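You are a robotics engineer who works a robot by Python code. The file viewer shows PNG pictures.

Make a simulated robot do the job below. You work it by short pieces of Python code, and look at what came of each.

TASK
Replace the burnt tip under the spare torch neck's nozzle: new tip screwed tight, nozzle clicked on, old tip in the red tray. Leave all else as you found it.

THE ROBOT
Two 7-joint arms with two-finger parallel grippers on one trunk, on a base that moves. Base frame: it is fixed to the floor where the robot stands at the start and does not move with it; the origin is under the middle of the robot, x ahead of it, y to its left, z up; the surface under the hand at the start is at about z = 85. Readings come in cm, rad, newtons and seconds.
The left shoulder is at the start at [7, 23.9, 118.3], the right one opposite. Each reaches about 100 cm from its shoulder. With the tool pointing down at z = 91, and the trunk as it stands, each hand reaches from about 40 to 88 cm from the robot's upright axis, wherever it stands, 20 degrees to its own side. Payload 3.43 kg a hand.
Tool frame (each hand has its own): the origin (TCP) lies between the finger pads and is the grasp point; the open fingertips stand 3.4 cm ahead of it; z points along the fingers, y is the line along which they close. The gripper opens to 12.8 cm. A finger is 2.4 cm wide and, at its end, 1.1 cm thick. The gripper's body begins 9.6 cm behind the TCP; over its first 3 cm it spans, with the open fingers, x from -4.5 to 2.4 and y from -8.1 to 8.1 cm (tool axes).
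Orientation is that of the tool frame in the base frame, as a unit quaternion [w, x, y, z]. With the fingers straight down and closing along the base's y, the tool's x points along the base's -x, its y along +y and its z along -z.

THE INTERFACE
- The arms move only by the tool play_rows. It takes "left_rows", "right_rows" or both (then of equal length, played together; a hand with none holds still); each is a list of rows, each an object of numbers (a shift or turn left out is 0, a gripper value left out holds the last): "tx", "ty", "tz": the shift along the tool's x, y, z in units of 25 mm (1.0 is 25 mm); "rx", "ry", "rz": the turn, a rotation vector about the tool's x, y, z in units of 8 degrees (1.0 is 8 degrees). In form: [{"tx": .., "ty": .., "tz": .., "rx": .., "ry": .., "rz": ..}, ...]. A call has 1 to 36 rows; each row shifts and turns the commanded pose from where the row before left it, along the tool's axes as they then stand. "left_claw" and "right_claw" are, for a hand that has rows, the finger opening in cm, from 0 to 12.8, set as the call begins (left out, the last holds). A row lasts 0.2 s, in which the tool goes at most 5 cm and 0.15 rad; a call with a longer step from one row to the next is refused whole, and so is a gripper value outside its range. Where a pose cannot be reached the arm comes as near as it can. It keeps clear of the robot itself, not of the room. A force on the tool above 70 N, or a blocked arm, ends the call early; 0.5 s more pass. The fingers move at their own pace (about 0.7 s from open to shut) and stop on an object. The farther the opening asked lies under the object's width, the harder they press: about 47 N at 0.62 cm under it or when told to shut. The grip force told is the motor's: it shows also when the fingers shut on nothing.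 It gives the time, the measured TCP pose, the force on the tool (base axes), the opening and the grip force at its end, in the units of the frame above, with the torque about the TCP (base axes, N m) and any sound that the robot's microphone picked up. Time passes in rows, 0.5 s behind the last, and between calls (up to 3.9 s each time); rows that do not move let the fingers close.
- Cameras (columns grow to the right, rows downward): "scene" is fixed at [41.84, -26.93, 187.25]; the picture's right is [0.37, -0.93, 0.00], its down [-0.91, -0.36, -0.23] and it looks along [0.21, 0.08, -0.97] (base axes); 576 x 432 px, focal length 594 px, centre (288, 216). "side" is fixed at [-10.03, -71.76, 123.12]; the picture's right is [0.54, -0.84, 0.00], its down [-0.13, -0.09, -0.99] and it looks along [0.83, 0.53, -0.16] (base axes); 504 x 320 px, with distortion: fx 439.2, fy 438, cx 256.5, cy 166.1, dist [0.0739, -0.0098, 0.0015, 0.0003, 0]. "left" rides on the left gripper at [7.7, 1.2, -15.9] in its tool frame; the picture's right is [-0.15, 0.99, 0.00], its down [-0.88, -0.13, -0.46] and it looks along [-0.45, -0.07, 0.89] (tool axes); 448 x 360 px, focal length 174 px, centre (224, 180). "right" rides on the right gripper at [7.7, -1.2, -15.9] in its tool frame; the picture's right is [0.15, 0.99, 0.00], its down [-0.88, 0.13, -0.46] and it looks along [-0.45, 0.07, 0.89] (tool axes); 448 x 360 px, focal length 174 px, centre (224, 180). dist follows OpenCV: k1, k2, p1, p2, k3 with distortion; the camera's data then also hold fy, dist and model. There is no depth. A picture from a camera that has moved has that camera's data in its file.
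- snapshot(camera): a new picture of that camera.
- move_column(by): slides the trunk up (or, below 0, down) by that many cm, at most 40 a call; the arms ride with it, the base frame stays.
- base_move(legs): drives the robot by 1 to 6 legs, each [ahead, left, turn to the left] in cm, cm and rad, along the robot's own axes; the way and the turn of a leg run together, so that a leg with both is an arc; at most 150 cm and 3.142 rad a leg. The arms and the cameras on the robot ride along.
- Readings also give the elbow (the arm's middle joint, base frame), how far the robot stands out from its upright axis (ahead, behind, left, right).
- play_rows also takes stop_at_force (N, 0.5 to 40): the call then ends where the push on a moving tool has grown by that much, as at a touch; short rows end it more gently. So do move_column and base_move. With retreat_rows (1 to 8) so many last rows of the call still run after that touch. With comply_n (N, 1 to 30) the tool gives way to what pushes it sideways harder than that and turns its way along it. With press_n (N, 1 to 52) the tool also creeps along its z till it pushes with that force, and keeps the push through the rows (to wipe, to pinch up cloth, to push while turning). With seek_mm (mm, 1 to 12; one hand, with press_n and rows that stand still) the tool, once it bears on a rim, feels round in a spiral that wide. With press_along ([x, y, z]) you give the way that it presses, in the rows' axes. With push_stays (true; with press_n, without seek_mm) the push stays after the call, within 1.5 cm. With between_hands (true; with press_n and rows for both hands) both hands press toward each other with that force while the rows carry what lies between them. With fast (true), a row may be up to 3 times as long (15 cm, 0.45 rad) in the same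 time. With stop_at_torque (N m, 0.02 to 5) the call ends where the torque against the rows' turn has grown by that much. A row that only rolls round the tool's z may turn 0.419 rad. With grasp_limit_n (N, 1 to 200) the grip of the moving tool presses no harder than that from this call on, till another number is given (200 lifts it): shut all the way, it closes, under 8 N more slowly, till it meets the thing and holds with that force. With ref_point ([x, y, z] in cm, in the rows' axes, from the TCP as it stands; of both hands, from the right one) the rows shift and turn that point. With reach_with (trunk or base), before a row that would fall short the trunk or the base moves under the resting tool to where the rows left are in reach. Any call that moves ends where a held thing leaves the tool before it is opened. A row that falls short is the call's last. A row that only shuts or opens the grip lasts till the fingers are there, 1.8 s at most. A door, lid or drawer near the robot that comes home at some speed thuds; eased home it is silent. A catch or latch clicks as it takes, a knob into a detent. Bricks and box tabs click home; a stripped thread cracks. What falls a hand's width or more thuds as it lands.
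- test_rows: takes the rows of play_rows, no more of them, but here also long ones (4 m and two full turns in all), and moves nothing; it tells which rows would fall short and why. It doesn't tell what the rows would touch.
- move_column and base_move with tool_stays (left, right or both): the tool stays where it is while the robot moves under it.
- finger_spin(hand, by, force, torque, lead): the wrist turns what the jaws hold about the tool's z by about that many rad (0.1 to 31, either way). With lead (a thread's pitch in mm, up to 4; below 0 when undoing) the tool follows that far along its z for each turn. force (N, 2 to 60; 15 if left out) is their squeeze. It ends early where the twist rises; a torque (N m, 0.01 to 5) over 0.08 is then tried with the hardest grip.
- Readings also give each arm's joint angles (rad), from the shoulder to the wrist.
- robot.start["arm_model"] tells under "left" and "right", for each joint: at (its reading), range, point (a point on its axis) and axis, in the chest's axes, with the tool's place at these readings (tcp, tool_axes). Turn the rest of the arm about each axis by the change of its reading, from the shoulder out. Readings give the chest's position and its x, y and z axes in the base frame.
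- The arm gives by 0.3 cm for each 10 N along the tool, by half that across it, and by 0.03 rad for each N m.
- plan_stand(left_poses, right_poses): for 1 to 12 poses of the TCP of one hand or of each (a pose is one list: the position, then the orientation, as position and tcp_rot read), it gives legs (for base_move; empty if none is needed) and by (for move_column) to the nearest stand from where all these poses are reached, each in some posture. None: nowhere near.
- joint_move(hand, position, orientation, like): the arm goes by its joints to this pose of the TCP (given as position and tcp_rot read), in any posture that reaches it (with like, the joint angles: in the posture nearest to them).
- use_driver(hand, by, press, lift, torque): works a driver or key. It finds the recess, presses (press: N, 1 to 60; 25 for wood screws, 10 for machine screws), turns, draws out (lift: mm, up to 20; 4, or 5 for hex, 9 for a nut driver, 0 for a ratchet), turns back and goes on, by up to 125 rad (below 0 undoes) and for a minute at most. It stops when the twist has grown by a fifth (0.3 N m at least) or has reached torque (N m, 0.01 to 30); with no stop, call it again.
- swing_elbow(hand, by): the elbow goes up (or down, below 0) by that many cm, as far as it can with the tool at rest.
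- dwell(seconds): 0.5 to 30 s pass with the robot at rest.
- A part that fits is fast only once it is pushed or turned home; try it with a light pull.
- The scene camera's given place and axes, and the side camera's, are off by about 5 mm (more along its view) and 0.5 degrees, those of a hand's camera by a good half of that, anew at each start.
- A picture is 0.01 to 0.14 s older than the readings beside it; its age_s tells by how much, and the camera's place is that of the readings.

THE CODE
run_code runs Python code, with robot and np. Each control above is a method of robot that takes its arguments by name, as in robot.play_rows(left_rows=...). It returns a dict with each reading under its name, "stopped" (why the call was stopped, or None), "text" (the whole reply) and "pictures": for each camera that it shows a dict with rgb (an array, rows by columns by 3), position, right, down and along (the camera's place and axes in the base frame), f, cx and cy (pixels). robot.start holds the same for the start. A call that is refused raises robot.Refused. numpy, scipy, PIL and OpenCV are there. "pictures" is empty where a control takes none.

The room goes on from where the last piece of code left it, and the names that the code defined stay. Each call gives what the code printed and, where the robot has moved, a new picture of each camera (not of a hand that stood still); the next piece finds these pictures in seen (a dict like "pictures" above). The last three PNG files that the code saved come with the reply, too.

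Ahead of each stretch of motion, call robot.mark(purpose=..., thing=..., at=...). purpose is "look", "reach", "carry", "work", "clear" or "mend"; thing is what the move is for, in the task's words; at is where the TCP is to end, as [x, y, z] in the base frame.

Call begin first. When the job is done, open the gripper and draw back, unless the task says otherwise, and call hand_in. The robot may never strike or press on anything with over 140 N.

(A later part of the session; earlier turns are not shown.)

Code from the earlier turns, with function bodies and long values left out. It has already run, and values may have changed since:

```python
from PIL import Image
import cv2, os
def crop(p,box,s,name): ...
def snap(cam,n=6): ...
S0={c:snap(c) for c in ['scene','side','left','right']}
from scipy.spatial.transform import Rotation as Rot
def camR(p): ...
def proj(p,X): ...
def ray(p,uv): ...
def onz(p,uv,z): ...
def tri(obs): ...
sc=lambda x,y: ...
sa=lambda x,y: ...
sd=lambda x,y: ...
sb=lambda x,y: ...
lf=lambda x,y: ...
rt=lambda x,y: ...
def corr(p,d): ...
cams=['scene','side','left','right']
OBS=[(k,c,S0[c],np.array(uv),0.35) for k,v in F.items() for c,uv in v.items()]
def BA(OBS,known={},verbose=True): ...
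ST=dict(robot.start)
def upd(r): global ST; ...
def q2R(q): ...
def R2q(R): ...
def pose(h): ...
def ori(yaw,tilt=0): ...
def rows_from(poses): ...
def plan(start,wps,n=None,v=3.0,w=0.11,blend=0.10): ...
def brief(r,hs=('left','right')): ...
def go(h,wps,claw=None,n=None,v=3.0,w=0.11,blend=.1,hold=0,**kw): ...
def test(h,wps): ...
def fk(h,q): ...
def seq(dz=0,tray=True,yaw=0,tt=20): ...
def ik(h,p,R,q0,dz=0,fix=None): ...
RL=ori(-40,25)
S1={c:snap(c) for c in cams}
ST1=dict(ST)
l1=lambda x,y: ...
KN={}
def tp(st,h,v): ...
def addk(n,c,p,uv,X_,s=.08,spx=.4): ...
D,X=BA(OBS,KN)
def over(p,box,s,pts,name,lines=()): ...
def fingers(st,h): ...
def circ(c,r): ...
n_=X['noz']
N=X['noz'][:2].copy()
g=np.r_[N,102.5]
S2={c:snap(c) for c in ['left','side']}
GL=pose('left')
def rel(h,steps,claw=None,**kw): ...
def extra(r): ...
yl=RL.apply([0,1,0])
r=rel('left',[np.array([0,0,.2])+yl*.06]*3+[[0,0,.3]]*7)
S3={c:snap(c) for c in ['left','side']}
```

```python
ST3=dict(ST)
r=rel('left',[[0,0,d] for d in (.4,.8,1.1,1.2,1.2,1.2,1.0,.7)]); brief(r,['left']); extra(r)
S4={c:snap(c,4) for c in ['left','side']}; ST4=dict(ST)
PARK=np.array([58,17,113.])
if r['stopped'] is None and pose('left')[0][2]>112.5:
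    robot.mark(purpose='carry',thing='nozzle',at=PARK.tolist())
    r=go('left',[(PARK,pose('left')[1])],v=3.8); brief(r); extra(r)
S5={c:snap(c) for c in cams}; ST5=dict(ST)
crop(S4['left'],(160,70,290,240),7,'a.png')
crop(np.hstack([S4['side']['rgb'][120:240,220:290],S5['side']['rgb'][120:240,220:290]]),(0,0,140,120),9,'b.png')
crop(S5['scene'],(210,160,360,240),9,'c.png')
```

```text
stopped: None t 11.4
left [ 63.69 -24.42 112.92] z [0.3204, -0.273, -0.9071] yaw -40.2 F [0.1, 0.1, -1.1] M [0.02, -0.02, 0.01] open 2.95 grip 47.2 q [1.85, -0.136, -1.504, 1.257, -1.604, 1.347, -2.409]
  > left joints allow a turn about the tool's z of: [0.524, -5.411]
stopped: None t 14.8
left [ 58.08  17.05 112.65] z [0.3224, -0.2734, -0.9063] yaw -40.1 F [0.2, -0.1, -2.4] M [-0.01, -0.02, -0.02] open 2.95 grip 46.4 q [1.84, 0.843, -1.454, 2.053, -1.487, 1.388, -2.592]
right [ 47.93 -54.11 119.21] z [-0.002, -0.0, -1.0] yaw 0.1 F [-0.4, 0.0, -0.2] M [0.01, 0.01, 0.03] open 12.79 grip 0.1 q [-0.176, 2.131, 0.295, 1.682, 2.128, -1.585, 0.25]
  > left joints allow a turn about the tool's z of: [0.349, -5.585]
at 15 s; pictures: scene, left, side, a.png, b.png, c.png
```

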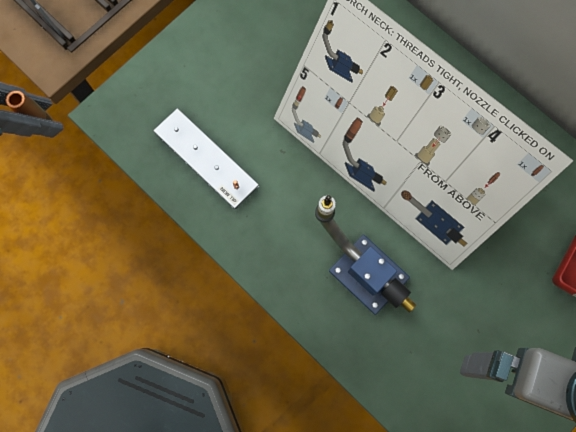

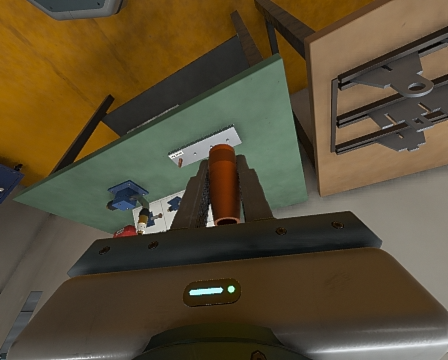

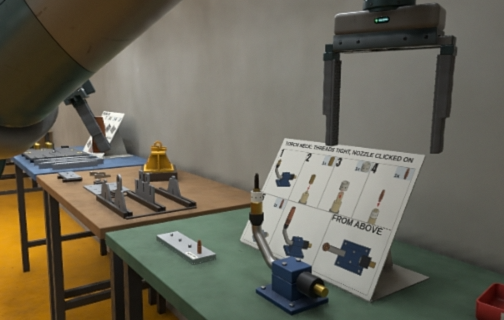

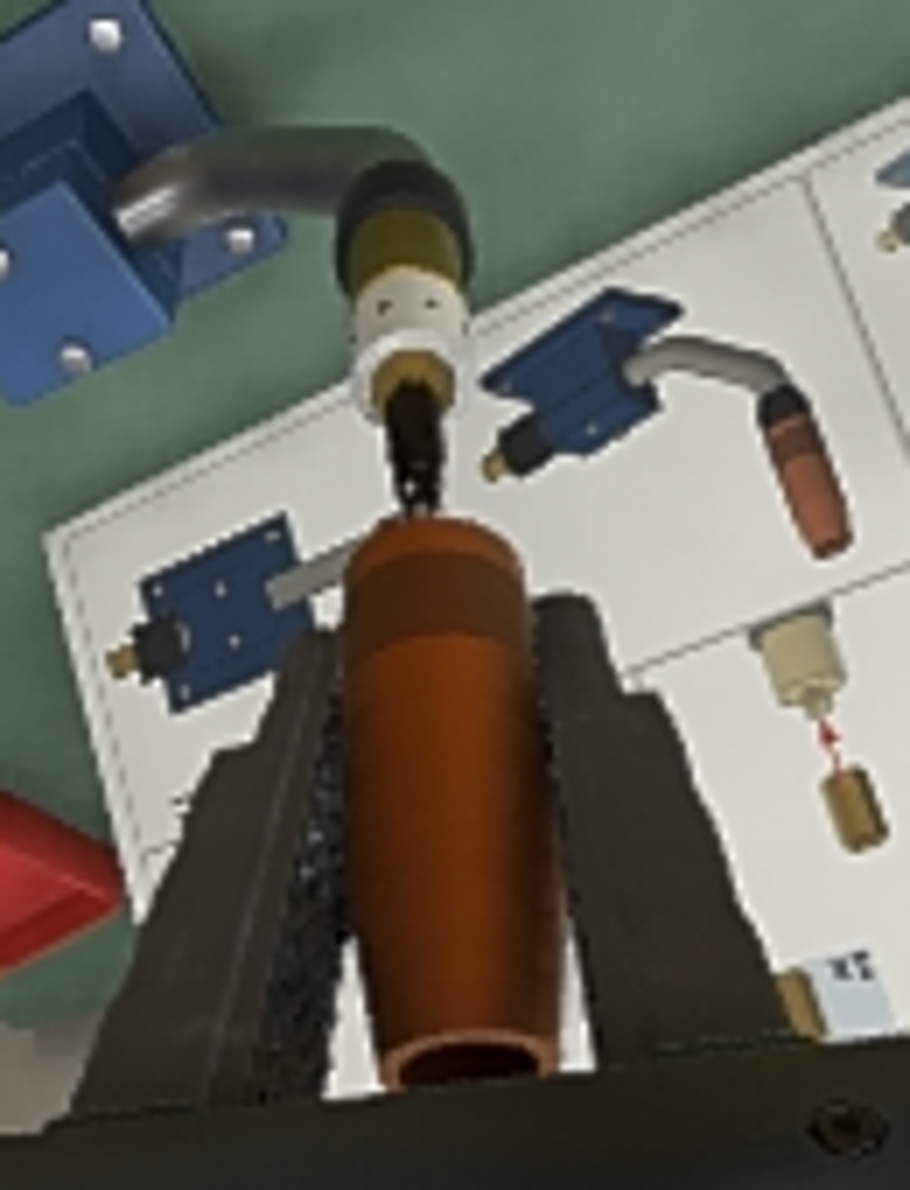

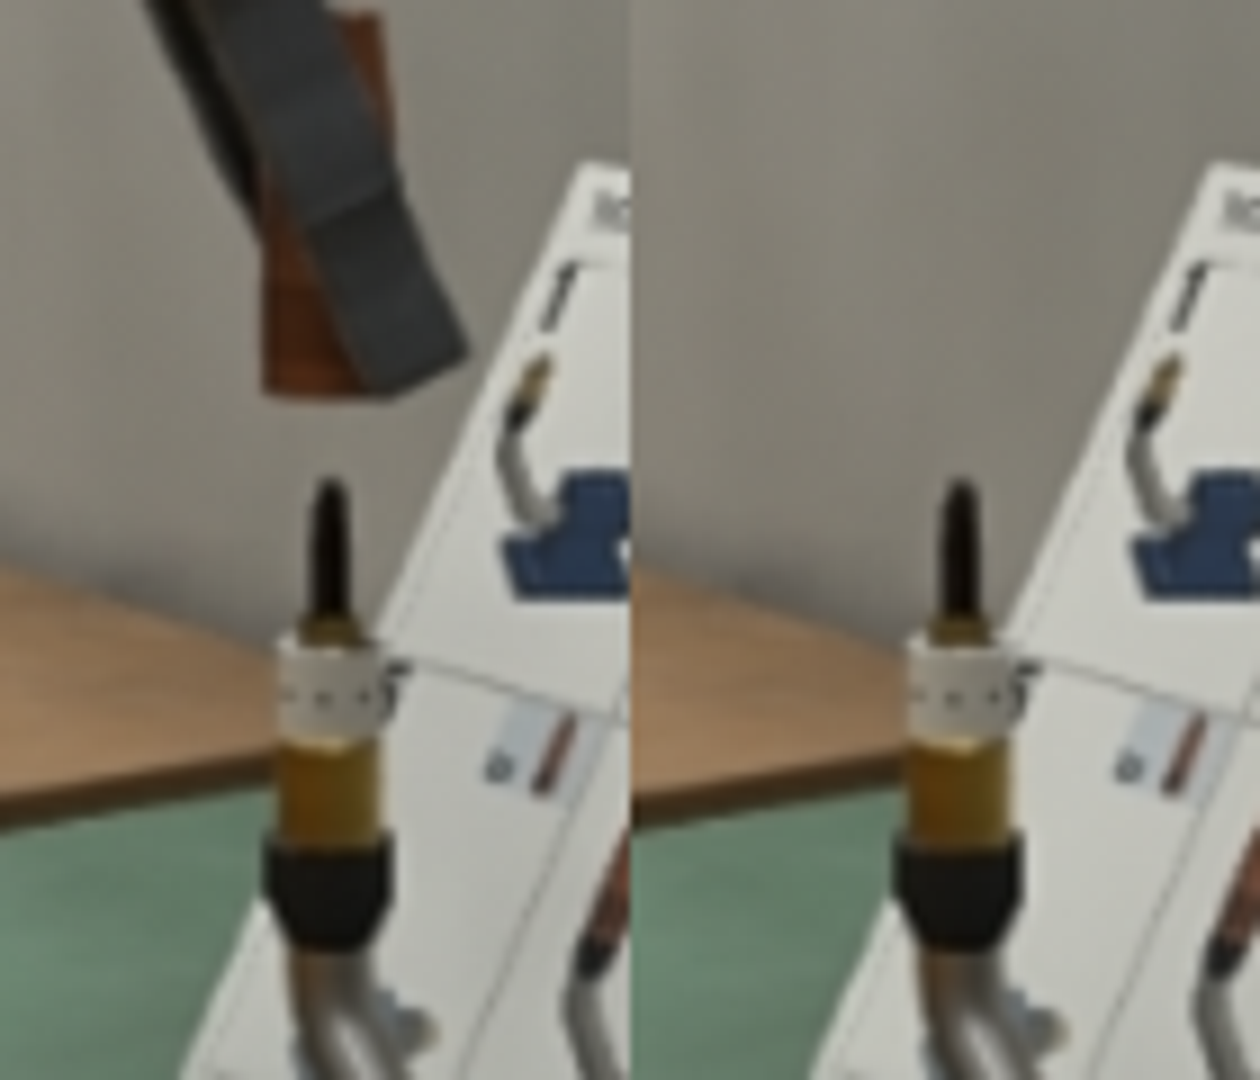

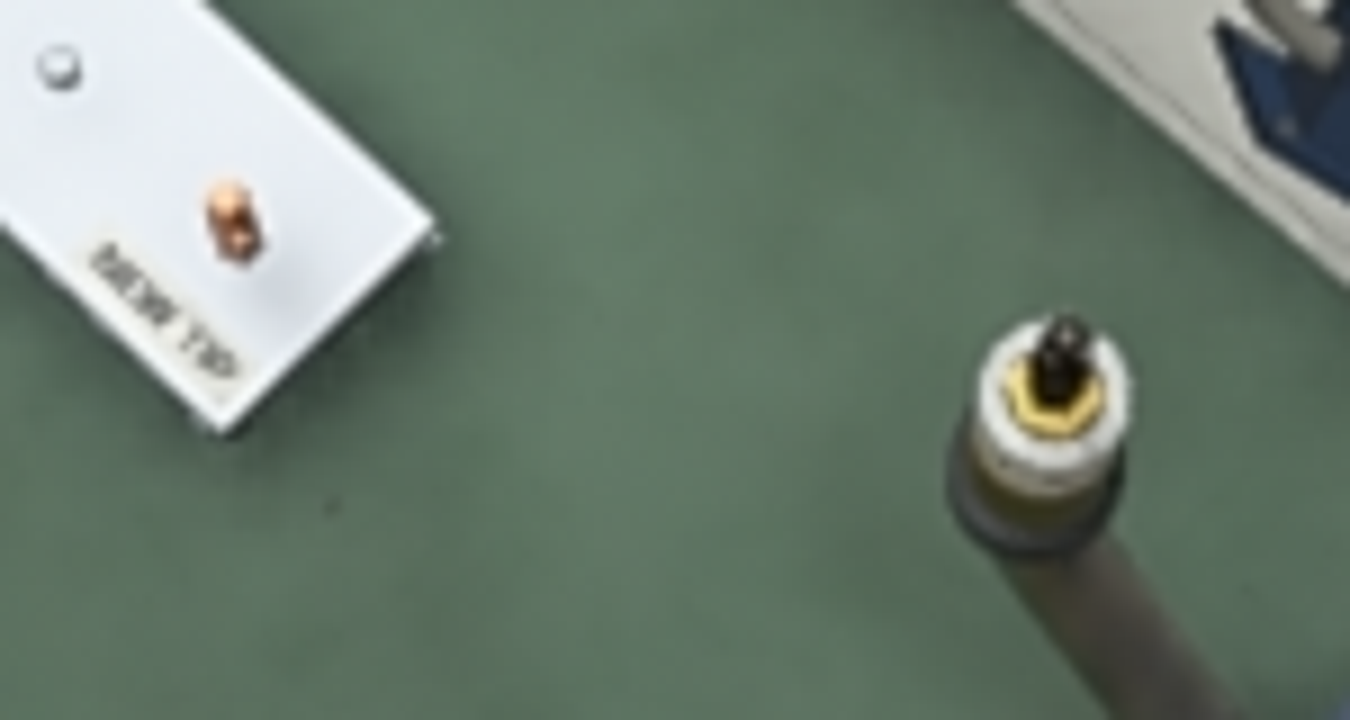

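```python
N=np.array([63.52,-24.40])
tgt=np.r_[N,117.5]; RR=ori(-57)
q,e=ik('right',tgt,RR,np.array([2.05,0.63,-1.72,1.5,1.95,-1.7,1.85])); print(q,e)
qr=np.array(ST['right_joint angles'])
for t in np.linspace(0,1,9):
    a,B,pts=fk('right',qr+(q-qr)*t); print(a,B.apply([0,0,1]),pts[3])
robot.mark(purpose='reach',thing='burnt tip',at=[N[0],N[1],108.0])
try:
    r=upd(robot.joint_move(hand='right',position=tgt.tolist(),orientation=R2q(RR),like=q.tolist())); brief(r); extra(r)
except robot.Refused as e: print('refused',e)
```

```text
[ 2.05  0.65 -1.74  1.49  1.94 -1.73  1.84] 3.963295039645827e-06
[ 47.48 -53.93 119.64] [ 0. -0. -1.] [ 14.17 -59.56 140.96]
[ 43.48 -59.8  115.96] [ 0.06  0.15 -0.99] [  8.6  -63.6  134.36]
[ 42.61 -60.96 110.08] [ 0.09  0.32 -0.94] [  7.19 -66.   126.35]
[ 45.22 -57.76 104.72] [ 0.09  0.46 -0.88] [ 10.09 -66.64 119.06]
[ 50.07 -51.32 101.93] [ 0.03  0.55 -0.84] [ 16.4  -65.55 114.46]
[ 55.3  -43.2  102.41] [-0.05  0.55 -0.83] [ 24.42 -62.81 113.84]
[ 59.47 -35.1  105.66] [-0.11  0.45 -0.89] [ 32.11 -58.63 117.53]
[ 62.14 -28.51 110.81] [-0.1   0.26 -0.96] [ 37.52 -53.26 124.92]
[ 63.52 -24.4  117.5 ] [ 0.  0. -1.] [ 39.23 -47.   134.59]
stopped: None t 22.3
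left [ 57.95  17.12 112.72] z [0.3224, -0.2734, -0.9063] yaw -40.1 F [0.6, 0.8, -2.1] M [-0.01, 0.0, 0.02] open 2.95 grip 46.5 q [1.843, 0.845, -1.456, 2.056, -1.485, 1.388, -2.59]
right [ 63.51 -24.43 117.45] z [-0.0027, -0.0008, -1.0] yaw -57.1 F [-0.3, -0.6, -0.3] M [0.01, -0.01, 0.0] open 12.79 grip 0.1 q [2.047, 0.653, -1.71, 1.506, 1.939, -1.745, 1.854]
at 22 s; pictures: scene, right, side
```

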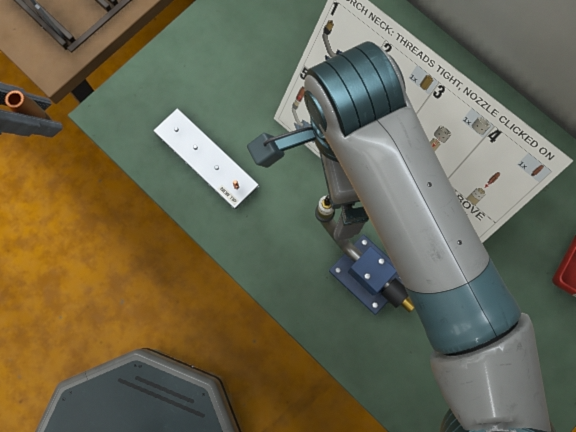

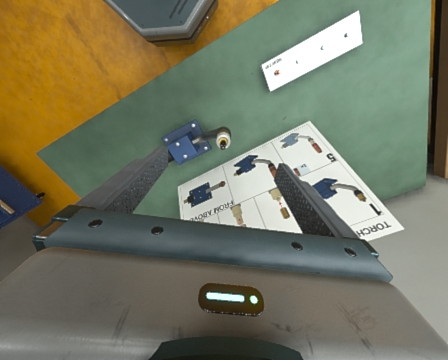

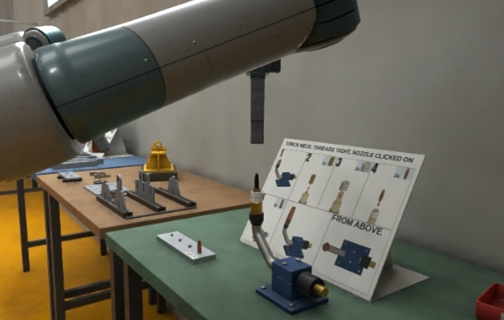

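```python
S6={c:snap(c) for c in cams}; ST6=dict(ST)
crop(S6['right'],(150,100,330,200),8,'a.png')
crop(S6['right'],(250,0,370,100),10,'b.png')
over(corr(S6['side'],D['side']),(220,110,290,230),9,[np.r_[N,107.25],np.r_[N,104.05],np.r_[N,103.4]],'c.png',fingers(ST6,'right'))
T=X['newtop'][:2]
for tt in (0,10,20):
    test('right',[(np.r_[N,108],RR),(np.r_[N,108],ori(33)),(np.r_[N,112],ori(33)),([63,-58,108],ori(-20,tt/2)),([72.5,-70,93],ori(-35,tt)),([60,-55,112],ori(-40,tt/2)),([58,-24,112],RR),(np.r_[T,105],RR),(np.r_[T,90.3],RR),(np.r_[T,108],RR),(np.r_[N,111],RR),(np.r_[N,108],RR)])
```

```text
right hand would fall short: row 5 (row 5: the arm is stretched; short by 4.6 cm and 0.052 rad; another posture of the arm reaches the last pose; with reach_with the robot looks for a place from which the rows are in reach)
every row is in reach
every row is in reach
at 22 s; pictures: scene, side, a.png, b.png, c.png
```

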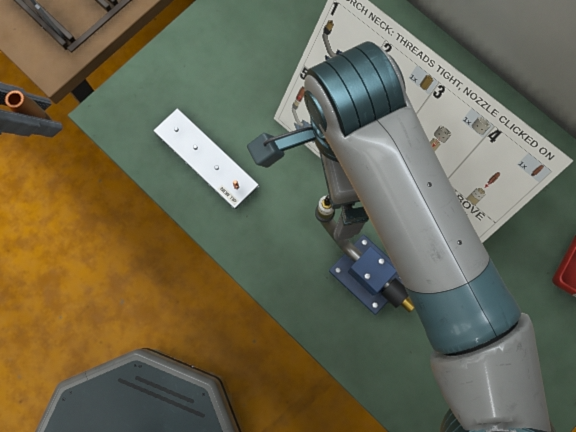

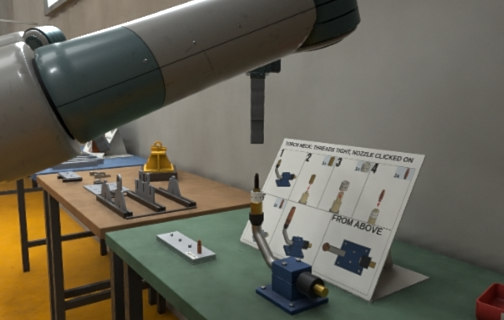

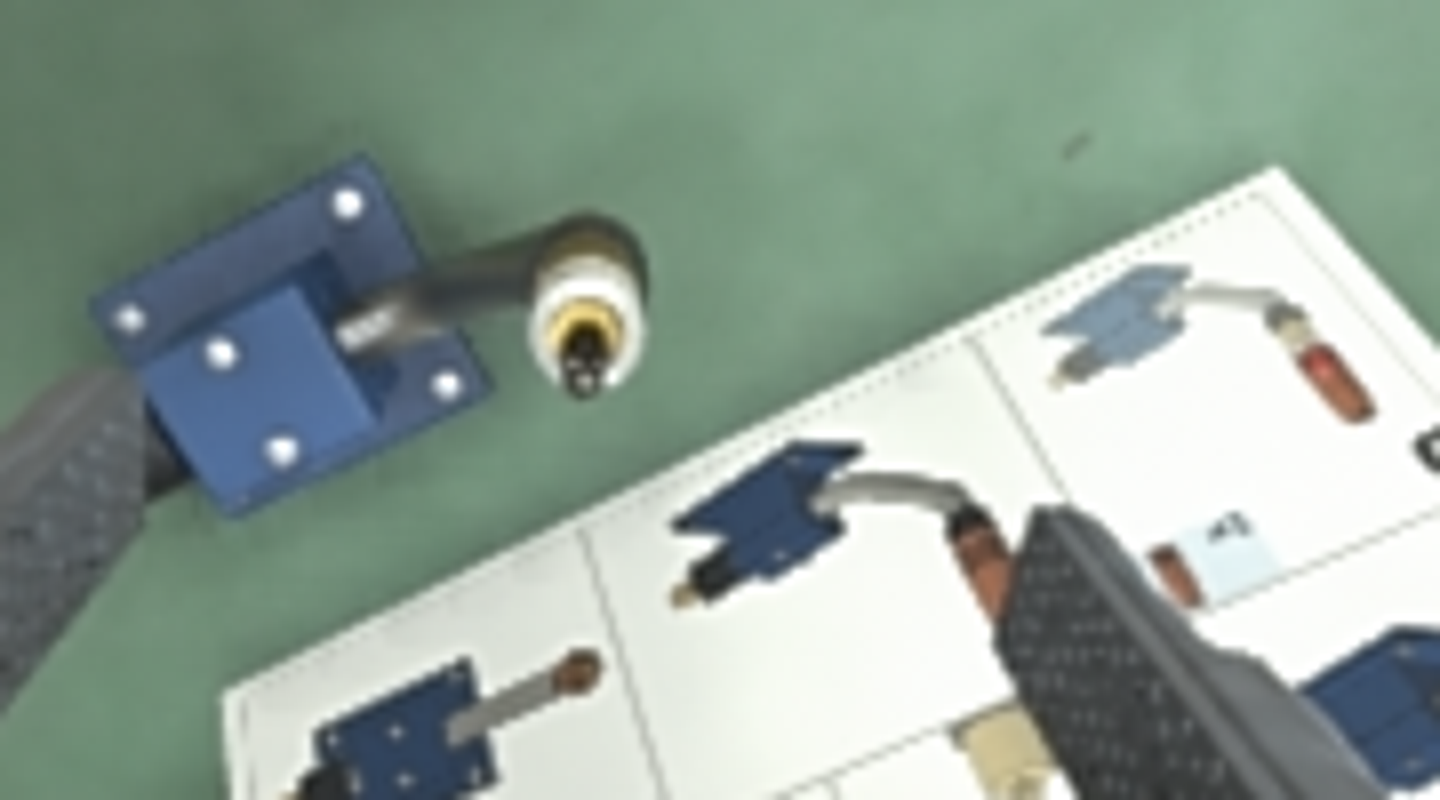

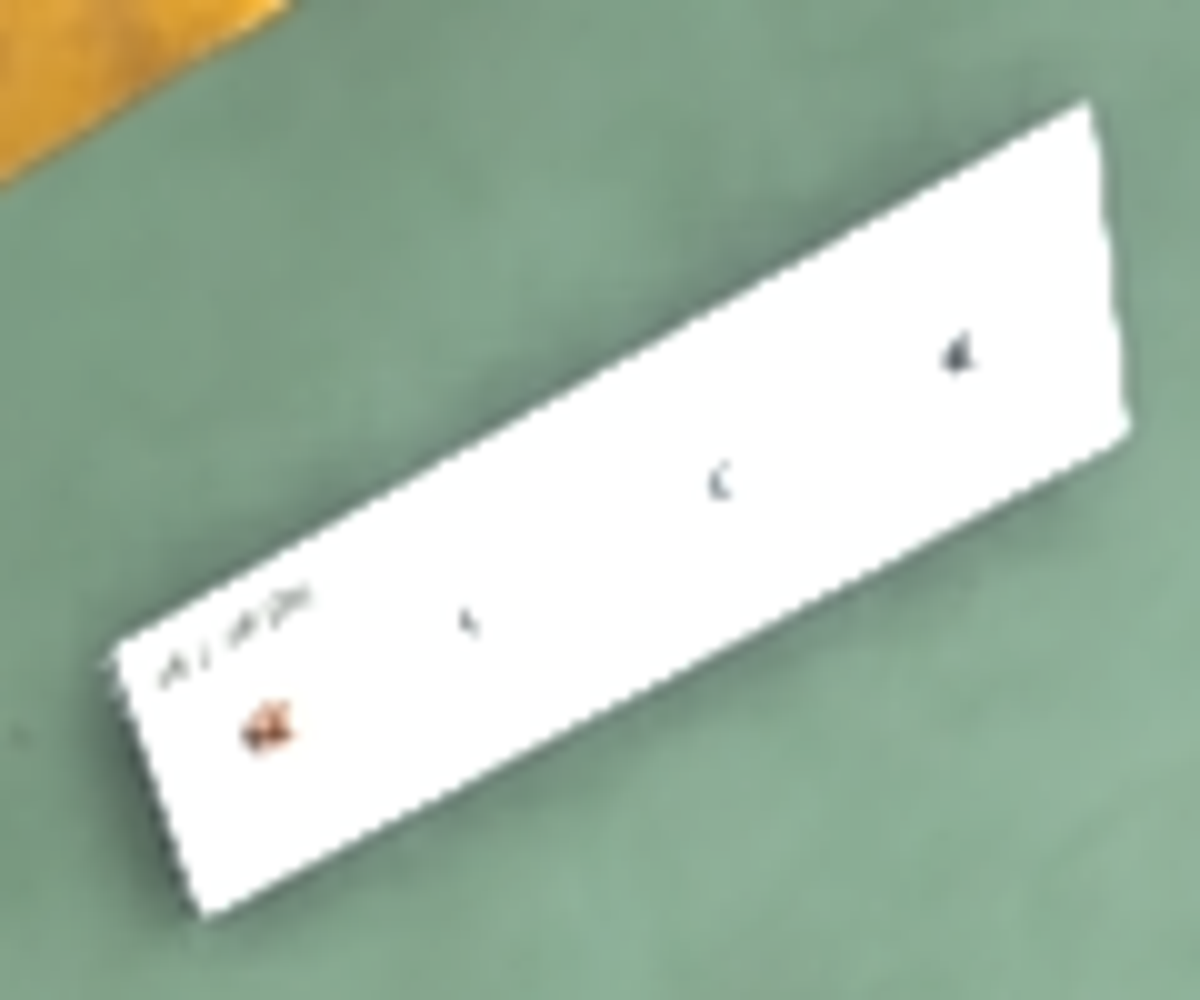

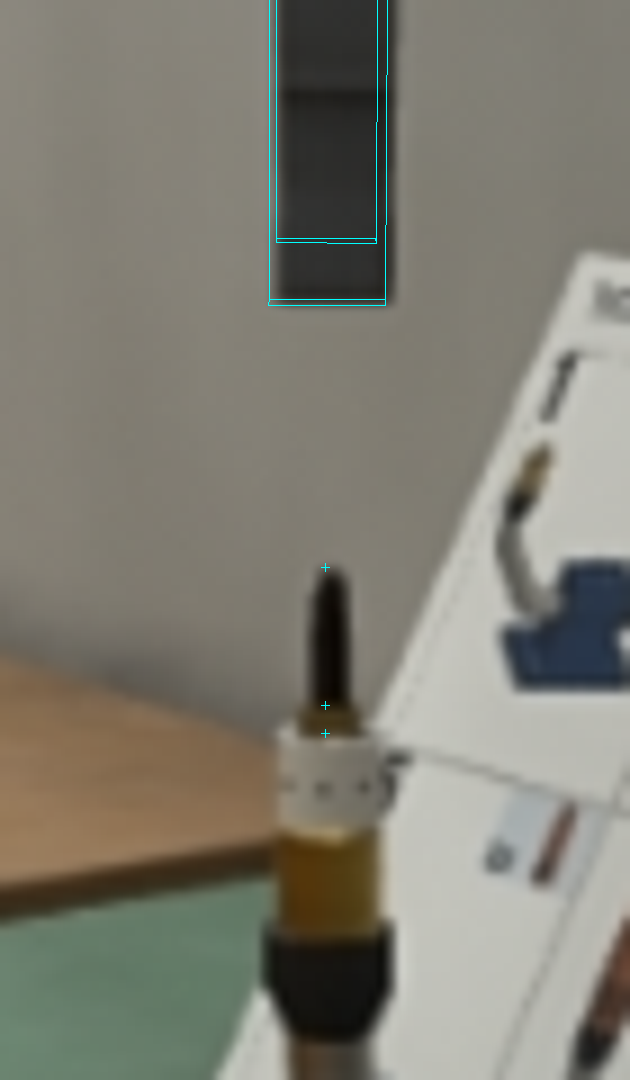

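```python
def edge(img,rows,x0,x1):
    pr=img[rows[0]:rows[1],x0:x1].astype(float).mean(0); pr=pr@[.3,.59,.11]
    a,b=pr[0],pr[-1]; return x0+np.sum((pr-b)/(a-b))
im=S6['side']['rgb']
fl,fr=edge(im,(132,141),247,255),edge(im,(132,141),260,268); tl,tr=edge(im,(180,186),250,257),edge(im,(180,186),256,263)
print(fl,fr,(fl+fr)/2,tl,tr,(tl+tr)/2); TIPU=(tl+tr)/2
xr=RR.apply([1,0,0]); yr=RR.apply([0,1,0])
g=np.r_[N,107.85]+xr*0.07
robot.mark(purpose='reach',thing='burnt tip',at=g.tolist())
r=go('right',[(g,RR)],claw=2.6,v=1.8); brief(r,['right']); extra(r)
S7={c:snap(c) for c in cams}; ST7=dict(ST)
im=S7['side']['rgb']
for rows in((120,135),(140,160),(170,184)):
    fl,fr=edge(im,rows,247,255),edge(im,rows,259,267); print(fl,fr,(fl+fr)/2)
over(corr(S7['right'],D['right']),(180,120,260,200),12,[np.r_[N,107.25],np.r_[N,104.05]],'a.png',fingers(ST7,'right'))
crop(S7['side'],(220,140,290,230),10,'b.png')
```

```text
250.81191038540828 263.8191770424324 257.3155437139203 254.75166473308647 258.77480007686506 256.7632324049758
stopped: None t 24.4
right [ 63.47 -24.43 107.84] z [0.0001, 0.0045, -1.0] yaw -57.0 F [0.8, -0.7, 0.1] M [0.0, 0.01, 0.01] open 2.58 grip 0.0 q [1.927, 0.702, -1.756, 1.634, 1.841, -1.595, 1.906]
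  > right joints allow a turn about the tool's z of: [1.047, -4.887]
250.70375433329758 263.68833441101515 257.1960443721564
250.87303279277552 263.22391255633295 257.0484726745542
251.01099809885932 263.49038678413496 257.2506924414971
at 24 s; pictures: scene, right, side, a.png, b.png
```

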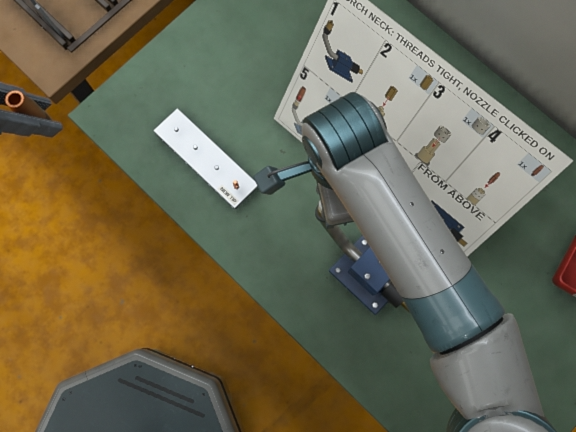

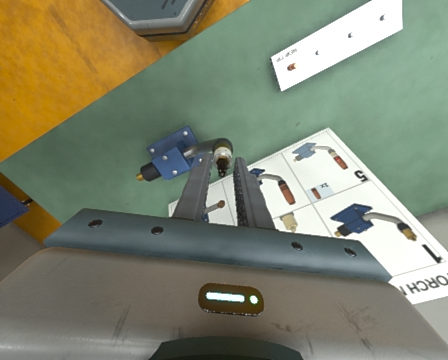

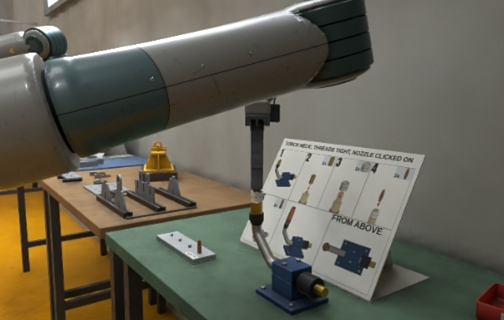

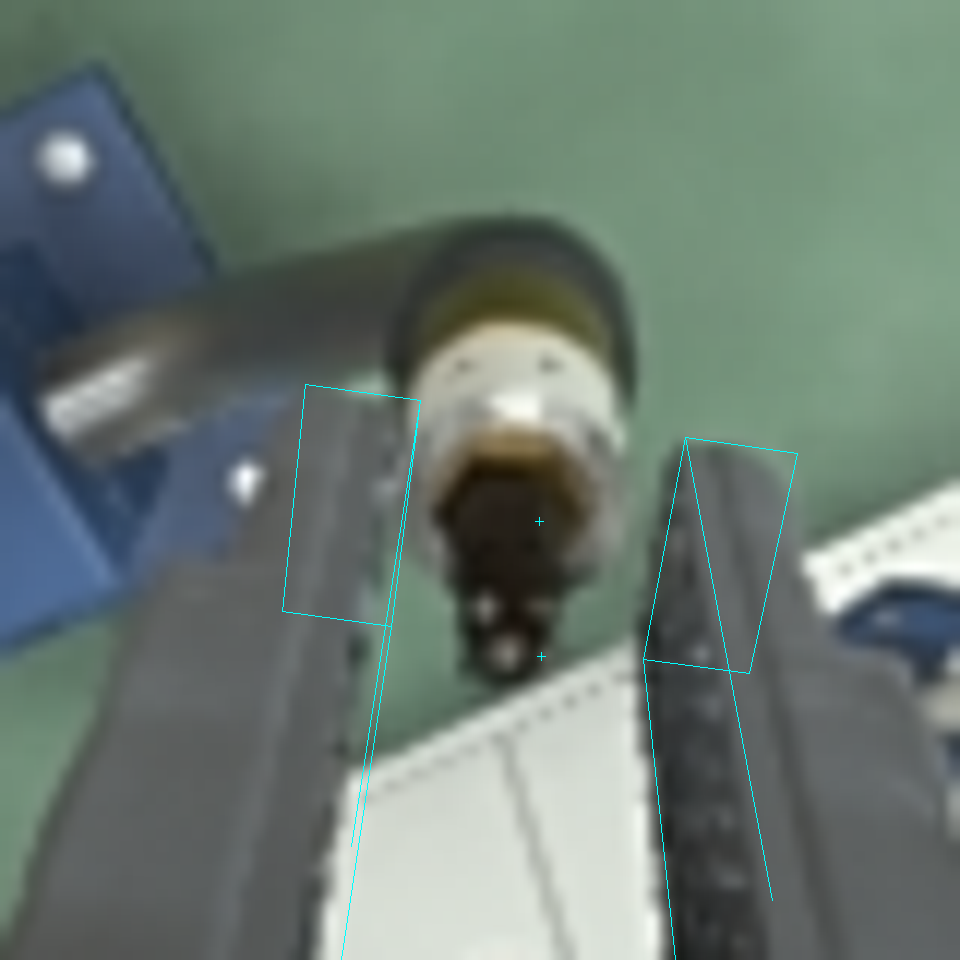

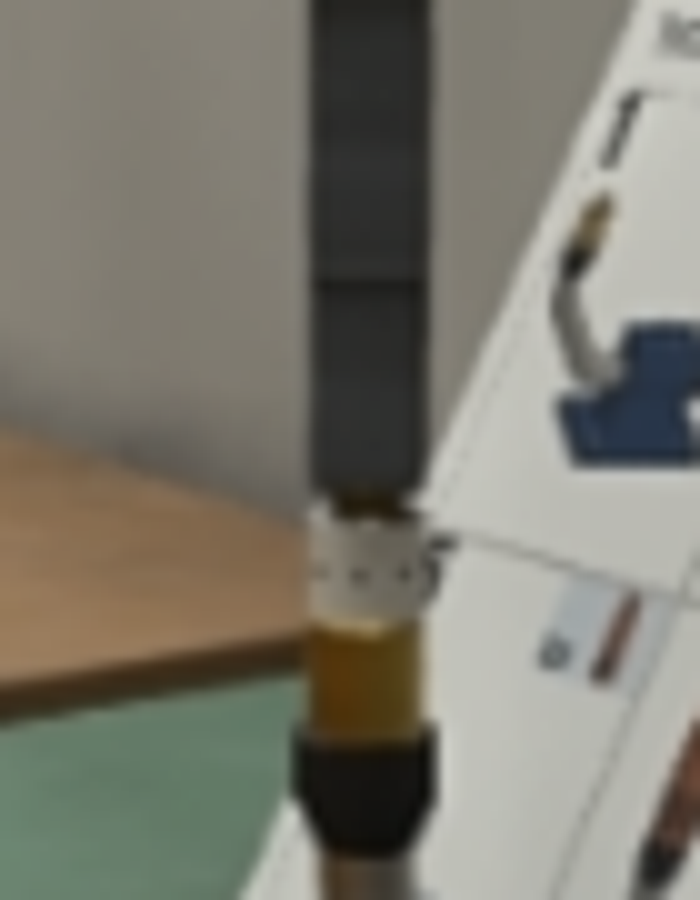

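```python
r=upd(robot.play_rows(right_rows=[{'tx':.07/2.5,'ty':-.09/2.5},{},{},{}],right_claw=0)); brief(r,['right']); extra(r)
S8={c:snap(c) for c in ['right','side']}; ST8=dict(ST)
im=S8['side']['rgb']
for rows in((140,160),(170,184)):
    fl,fr=edge(im,rows,247,255),edge(im,rows,259,267); print(fl,fr,(fl+fr)/2)
crop(S8['right'],(180,120,260,200),12,'a.png')
print(r['text'])
```

```text
stopped: None t 25.3
right [ 63.3  -24.45 107.75] z [0.001, 0.0018, -1.0] yaw -57.0 F [-0.1, -2.0, 0.5] M [-0.07, 0.03, 0.08] open 0.89 grip 46.4 q [1.925, 0.702, -1.756, 1.635, 1.841, -1.599, 1.906]
  > right joints allow a turn about the tool's z of: [1.047, -4.887]
250.87748464463294 263.1444331959115 257.01095892027223
251.02836207803637 263.4429850092109 257.23567354362365
time: 25.3
left_position: [57.95, 17.07, 112.72]
left_tcp_rot: [0.203, 0.334, 0.917, -0.075]
left_wrist_force: [0.2, 0.0, -1.3]
left_mean force: [0.03, -0.15, -1.72]
left_moment: [0.01, 0.01, 0.01]
left_opening: 2.95
left_grip_force: 46.8
left_joint angles: [1.843, 0.843, -1.456, 2.056, -1.485, 1.388, -2.59]
left_elbow: [36.66, 53.87, 126.93]
right_position: [63.3, -24.45, 107.75]
right_tcp_rot: [0.0, 0.477, 0.879, 0.001]
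right_wrist_force: [-0.1, -2.0, 0.5]
right_mean force: [-1.46, -2.01, 0.28]
right_moment: [-0.07, 0.03, 0.08]
right_opening: 0.89
right_grip_force: 46.4
right_joint angles: [1.925, 0.702, -1.756, 1.635, 1.841, -1.599, 1.906]
right_elbow: [39.87, -48.89, 129.78]
right joints allow a turn about the tool's z of: [1.047, -4.887]
trunk travel left (down, up): [-66.3, 27.7]
robot x, y, heading: [0.03, -0.02, 0.002]
stands out: [70.2, 29.9, 61.0, 57.1]
chest position: [0.55, 0.08, 118.22]
chest axes: [[1.0, -0.0001, -0.0042], [0.0001, 1.0, 0.0002], [0.0042, -0.0002, 1.0]]
at 25 s; pictures: scene, right, side, a.png
```

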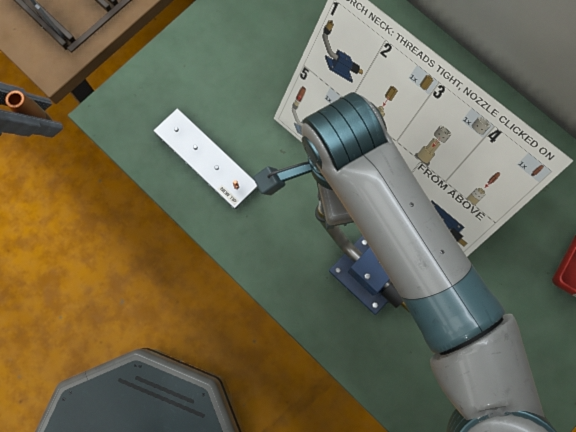

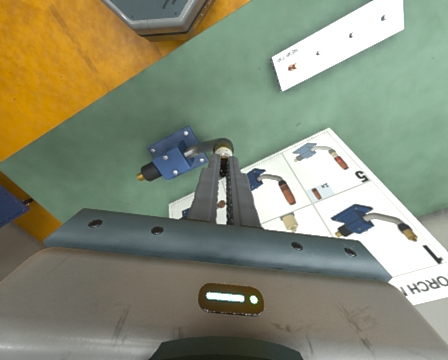

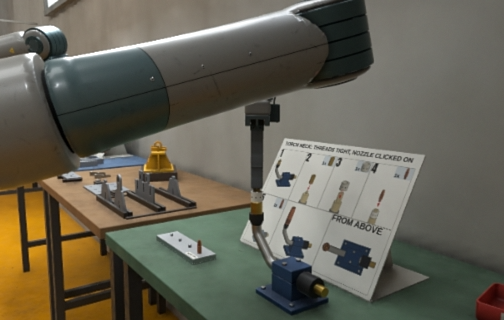

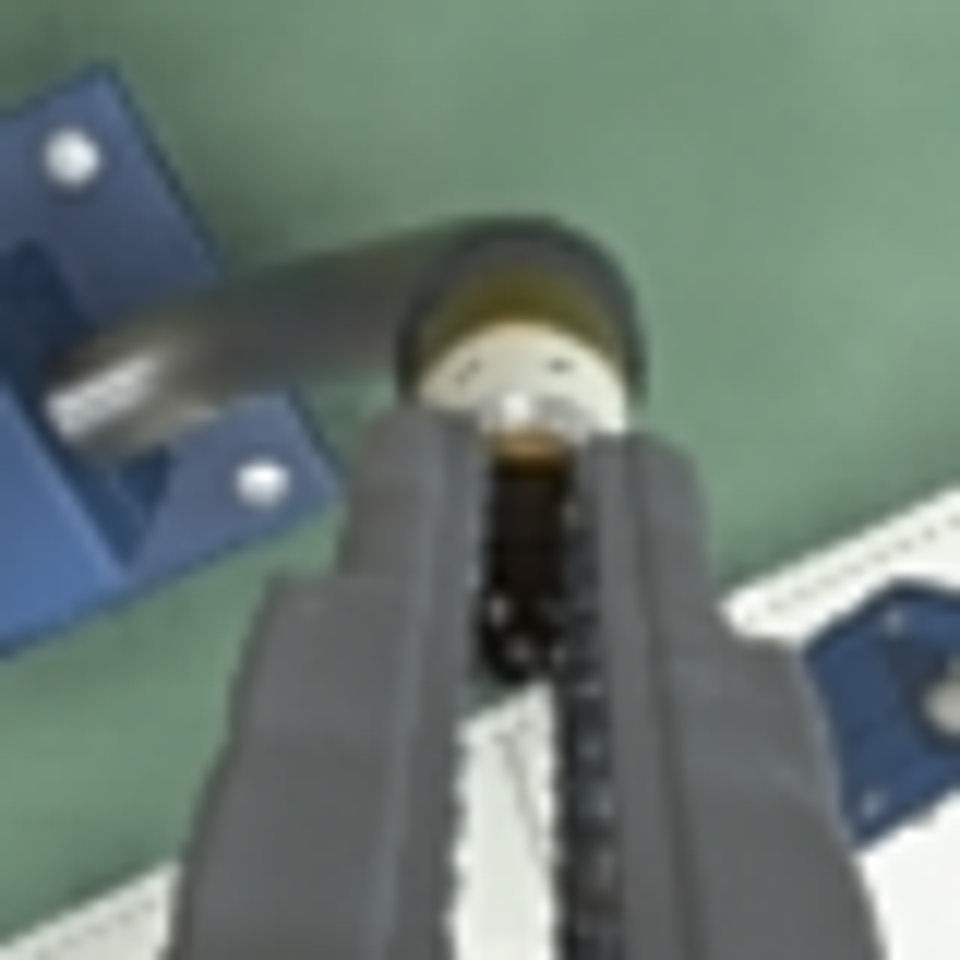

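```python
robot.mark(purpose='work',thing='burnt tip',at=(pose('right')[0]+[0,0,.6]).tolist())
r=upd(robot.finger_spin(hand='right',by=-31,force=25,torque=0.6,lead=-1.25)); brief(r,['right']); print(r['text'])
S9={c:snap(c) for c in ['right','side']}; ST9=dict(ST)
crop(S9['right'],(180,120,260,200),12,'a.png')
crop(S9['side'],(220,140,290,230),10,'b.png')
```

```text
stopped: it has come off its thread and is still held t 83.0
right [ 63.44 -24.49 108.6 ] z [0.0059, 0.0012, -1.0] yaw -157.2 F [0.1, 0.5, -0.2] M [-0.01, 0.01, -0.02] open 0.9 grip 30.6 q [1.588, 0.679, -1.21, 1.635, 1.604, -1.934, -2.578]
time: 83.0
left_position: [57.96, 17.11, 112.69]
left_tcp_rot: [0.203, 0.334, 0.917, -0.075]
left_wrist_force: [-0.3, -0.6, -2.0]
left_moment: [0.0, -0.03, -0.03]
left_opening: 2.95
left_grip_force: 47.4
left_joint angles: [1.847, 0.845, -1.466, 2.059, -1.487, 1.379, -2.588]
left_elbow: [36.58, 54.02, 127.33]
right_position: [63.44, -24.49, 108.6]
right_tcp_rot: [0.0, 0.98, 0.198, 0.003]
right_wrist_force: [0.1, 0.5, -0.2]
right_moment: [-0.01, 0.01, -0.02]
right_opening: 0.9
right_grip_force: 30.6
right_joint angles: [1.588, 0.679, -1.21, 1.635, 1.604, -1.934, -2.578]
right_elbow: [42.31, -48.53, 120.4]
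trunk travel left (down, up): [-66.3, 27.7]
robot x, y, heading: [0.03, -0.02, 0.002]
stands out: [72.4, 29.9, 61.1, 56.8]
chest position: [0.42, -0.02, 118.5]
chest axes: [[1.0, 0.0, -0.0045], [0.0, 1.0, -0.0001], [0.0045, 0.0001, 1.0]]
fingers rolled: -26.529
strokes: 9
stopped: it has come off its thread and is still held
at 83 s; pictures: scene, right, side, a.png, b.png
```

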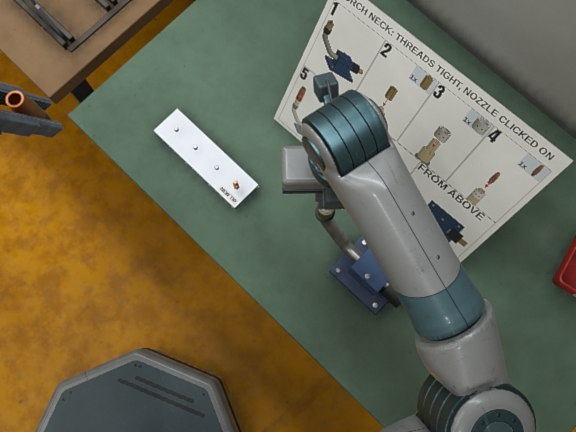

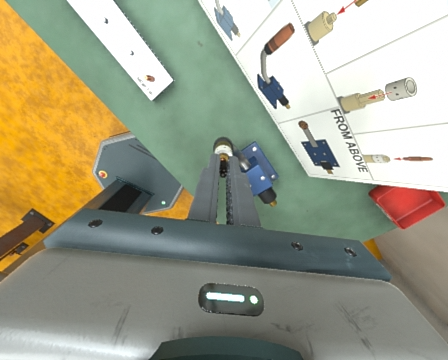

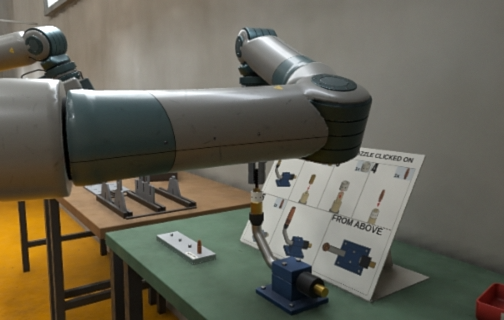

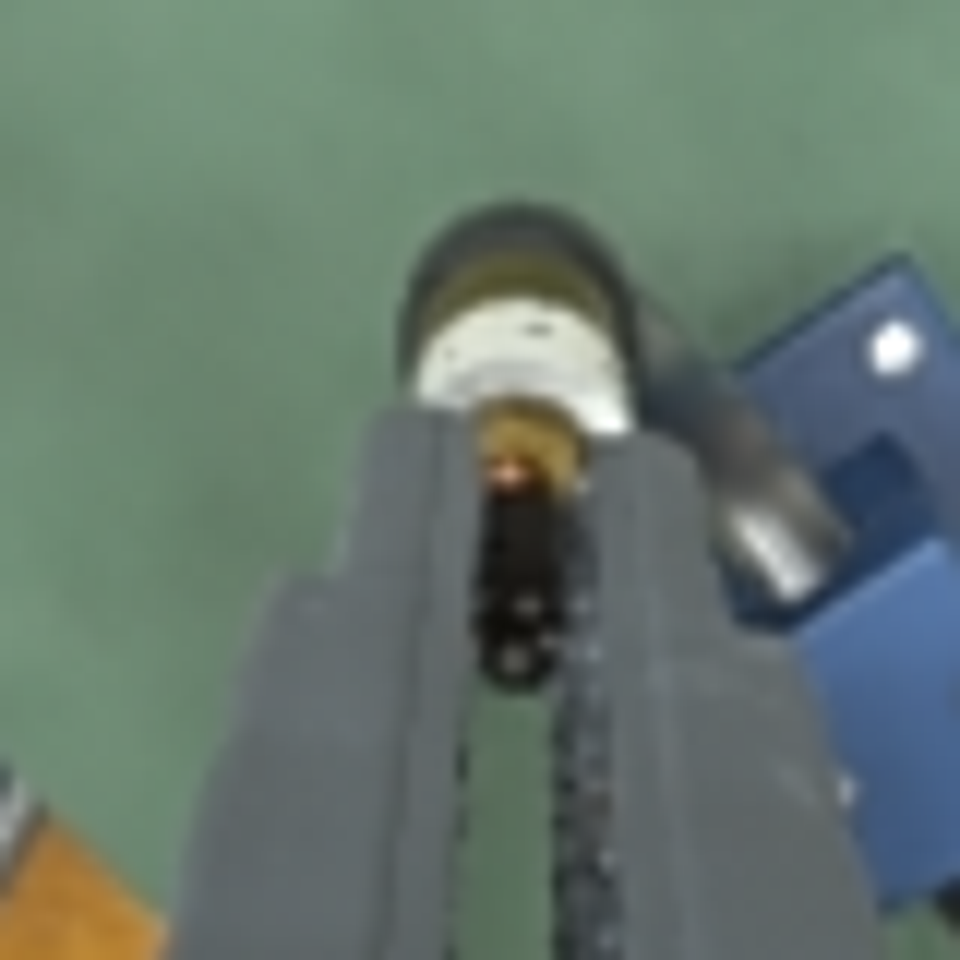

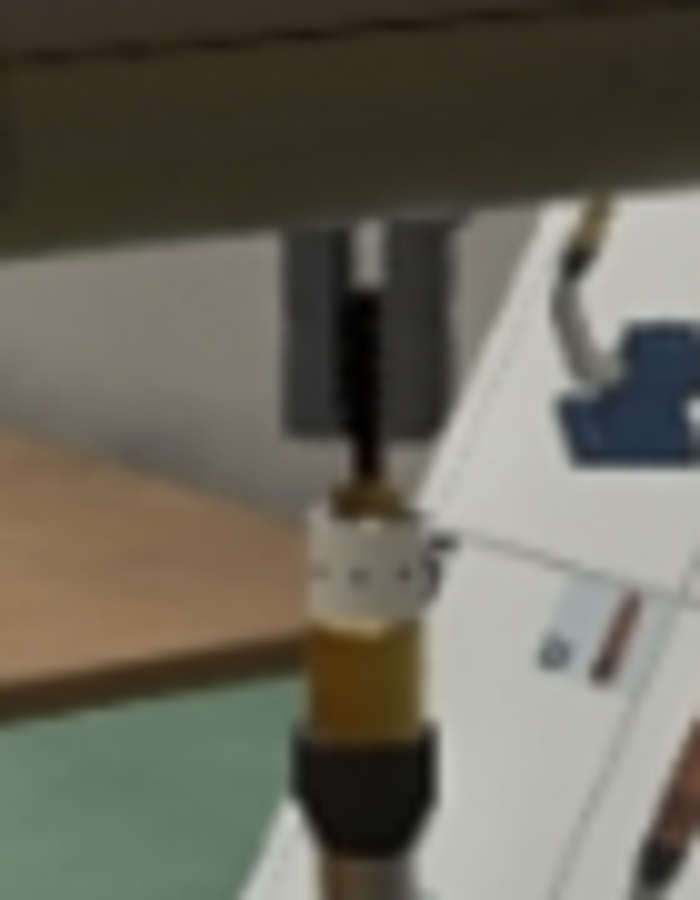

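```python
def lean(yaw,az,t): 
    a=np.radians(az); return Rot.from_rotvec(np.radians(t)*np.array([np.sin(a),-np.cos(a),0]))*ori(yaw)
RT=lean(105,-35,16); print(RT.apply([0,0,1]))
p,R=pose('right'); TR=np.array([72.0,-70.8,91.0])
wp=[([61.5,-48,111],lean(145,-35,7)),([68,-68,102],lean(110,-35,15)),(TR,RT)]
t=robot.test_rows(right_rows=rows_from([pose('right'),(p+[0,0,3],R)]+[(np.array(a,float),b) for a,b in wp]))['text']; print(t)
if t.startswith('every row'):
    robot.mark(purpose='carry',thing='burnt tip',at=TR.tolist())
    r=rel('right',[[0,0,d] for d in (.3,.6,.9,1.2)]); brief(r,['right']); extra(r)
    S10={c:snap(c,4) for c in ['right','side']}; ST10=dict(ST)
    if r['stopped'] is None and abs(ST['right_wrist_force'][2])<3:
        r=go('right',wp,v=3.6,blend=.12); brief(r,['right']); extra(r)
    S11={c:snap(c) for c in cams}; ST11=dict(ST)
    crop(np.hstack([S10['side']['rgb'][140:230,220:290],S11['side']['rgb'][140:230,220:290]]),(0,0,140,90),9,'a.png')
    crop(S11['right'],(130,70,320,240),6,'b.png')
    crop(S11['scene'],(210,160,360,240),9,'c.png')
```

```text
[ 0.23 -0.16 -0.96]
every row is in reach
stopped: None t 84.3
right [ 63.35 -24.46 111.68] z [0.0059, 0.0012, -1.0] yaw -157.2 F [0.3, -0.2, 0.3] M [0.02, -0.01, 0.01] open 0.9 grip 29.9 q [1.742, 0.686, -1.363, 1.6, 1.712, -1.873, -2.592]
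  > right joints allow a turn about the tool's z of: [5.585, -0.349]
stopped: None t 90.0
right [ 72.29 -70.96  90.78] z [0.2229, -0.1551, -0.9624] yaw 106.4 F [0.3, 0.7, -0.8] M [0.02, 0.03, 0.02] open 0.9 grip 30.0 q [1.442, 0.953, -1.435, 0.749, 1.386, -1.279, -2.026]
  > right joints allow a turn about the tool's z of: [5.061, -0.873]
at 90 s; pictures: scene, right, side, a.png, b.png, c.png
```

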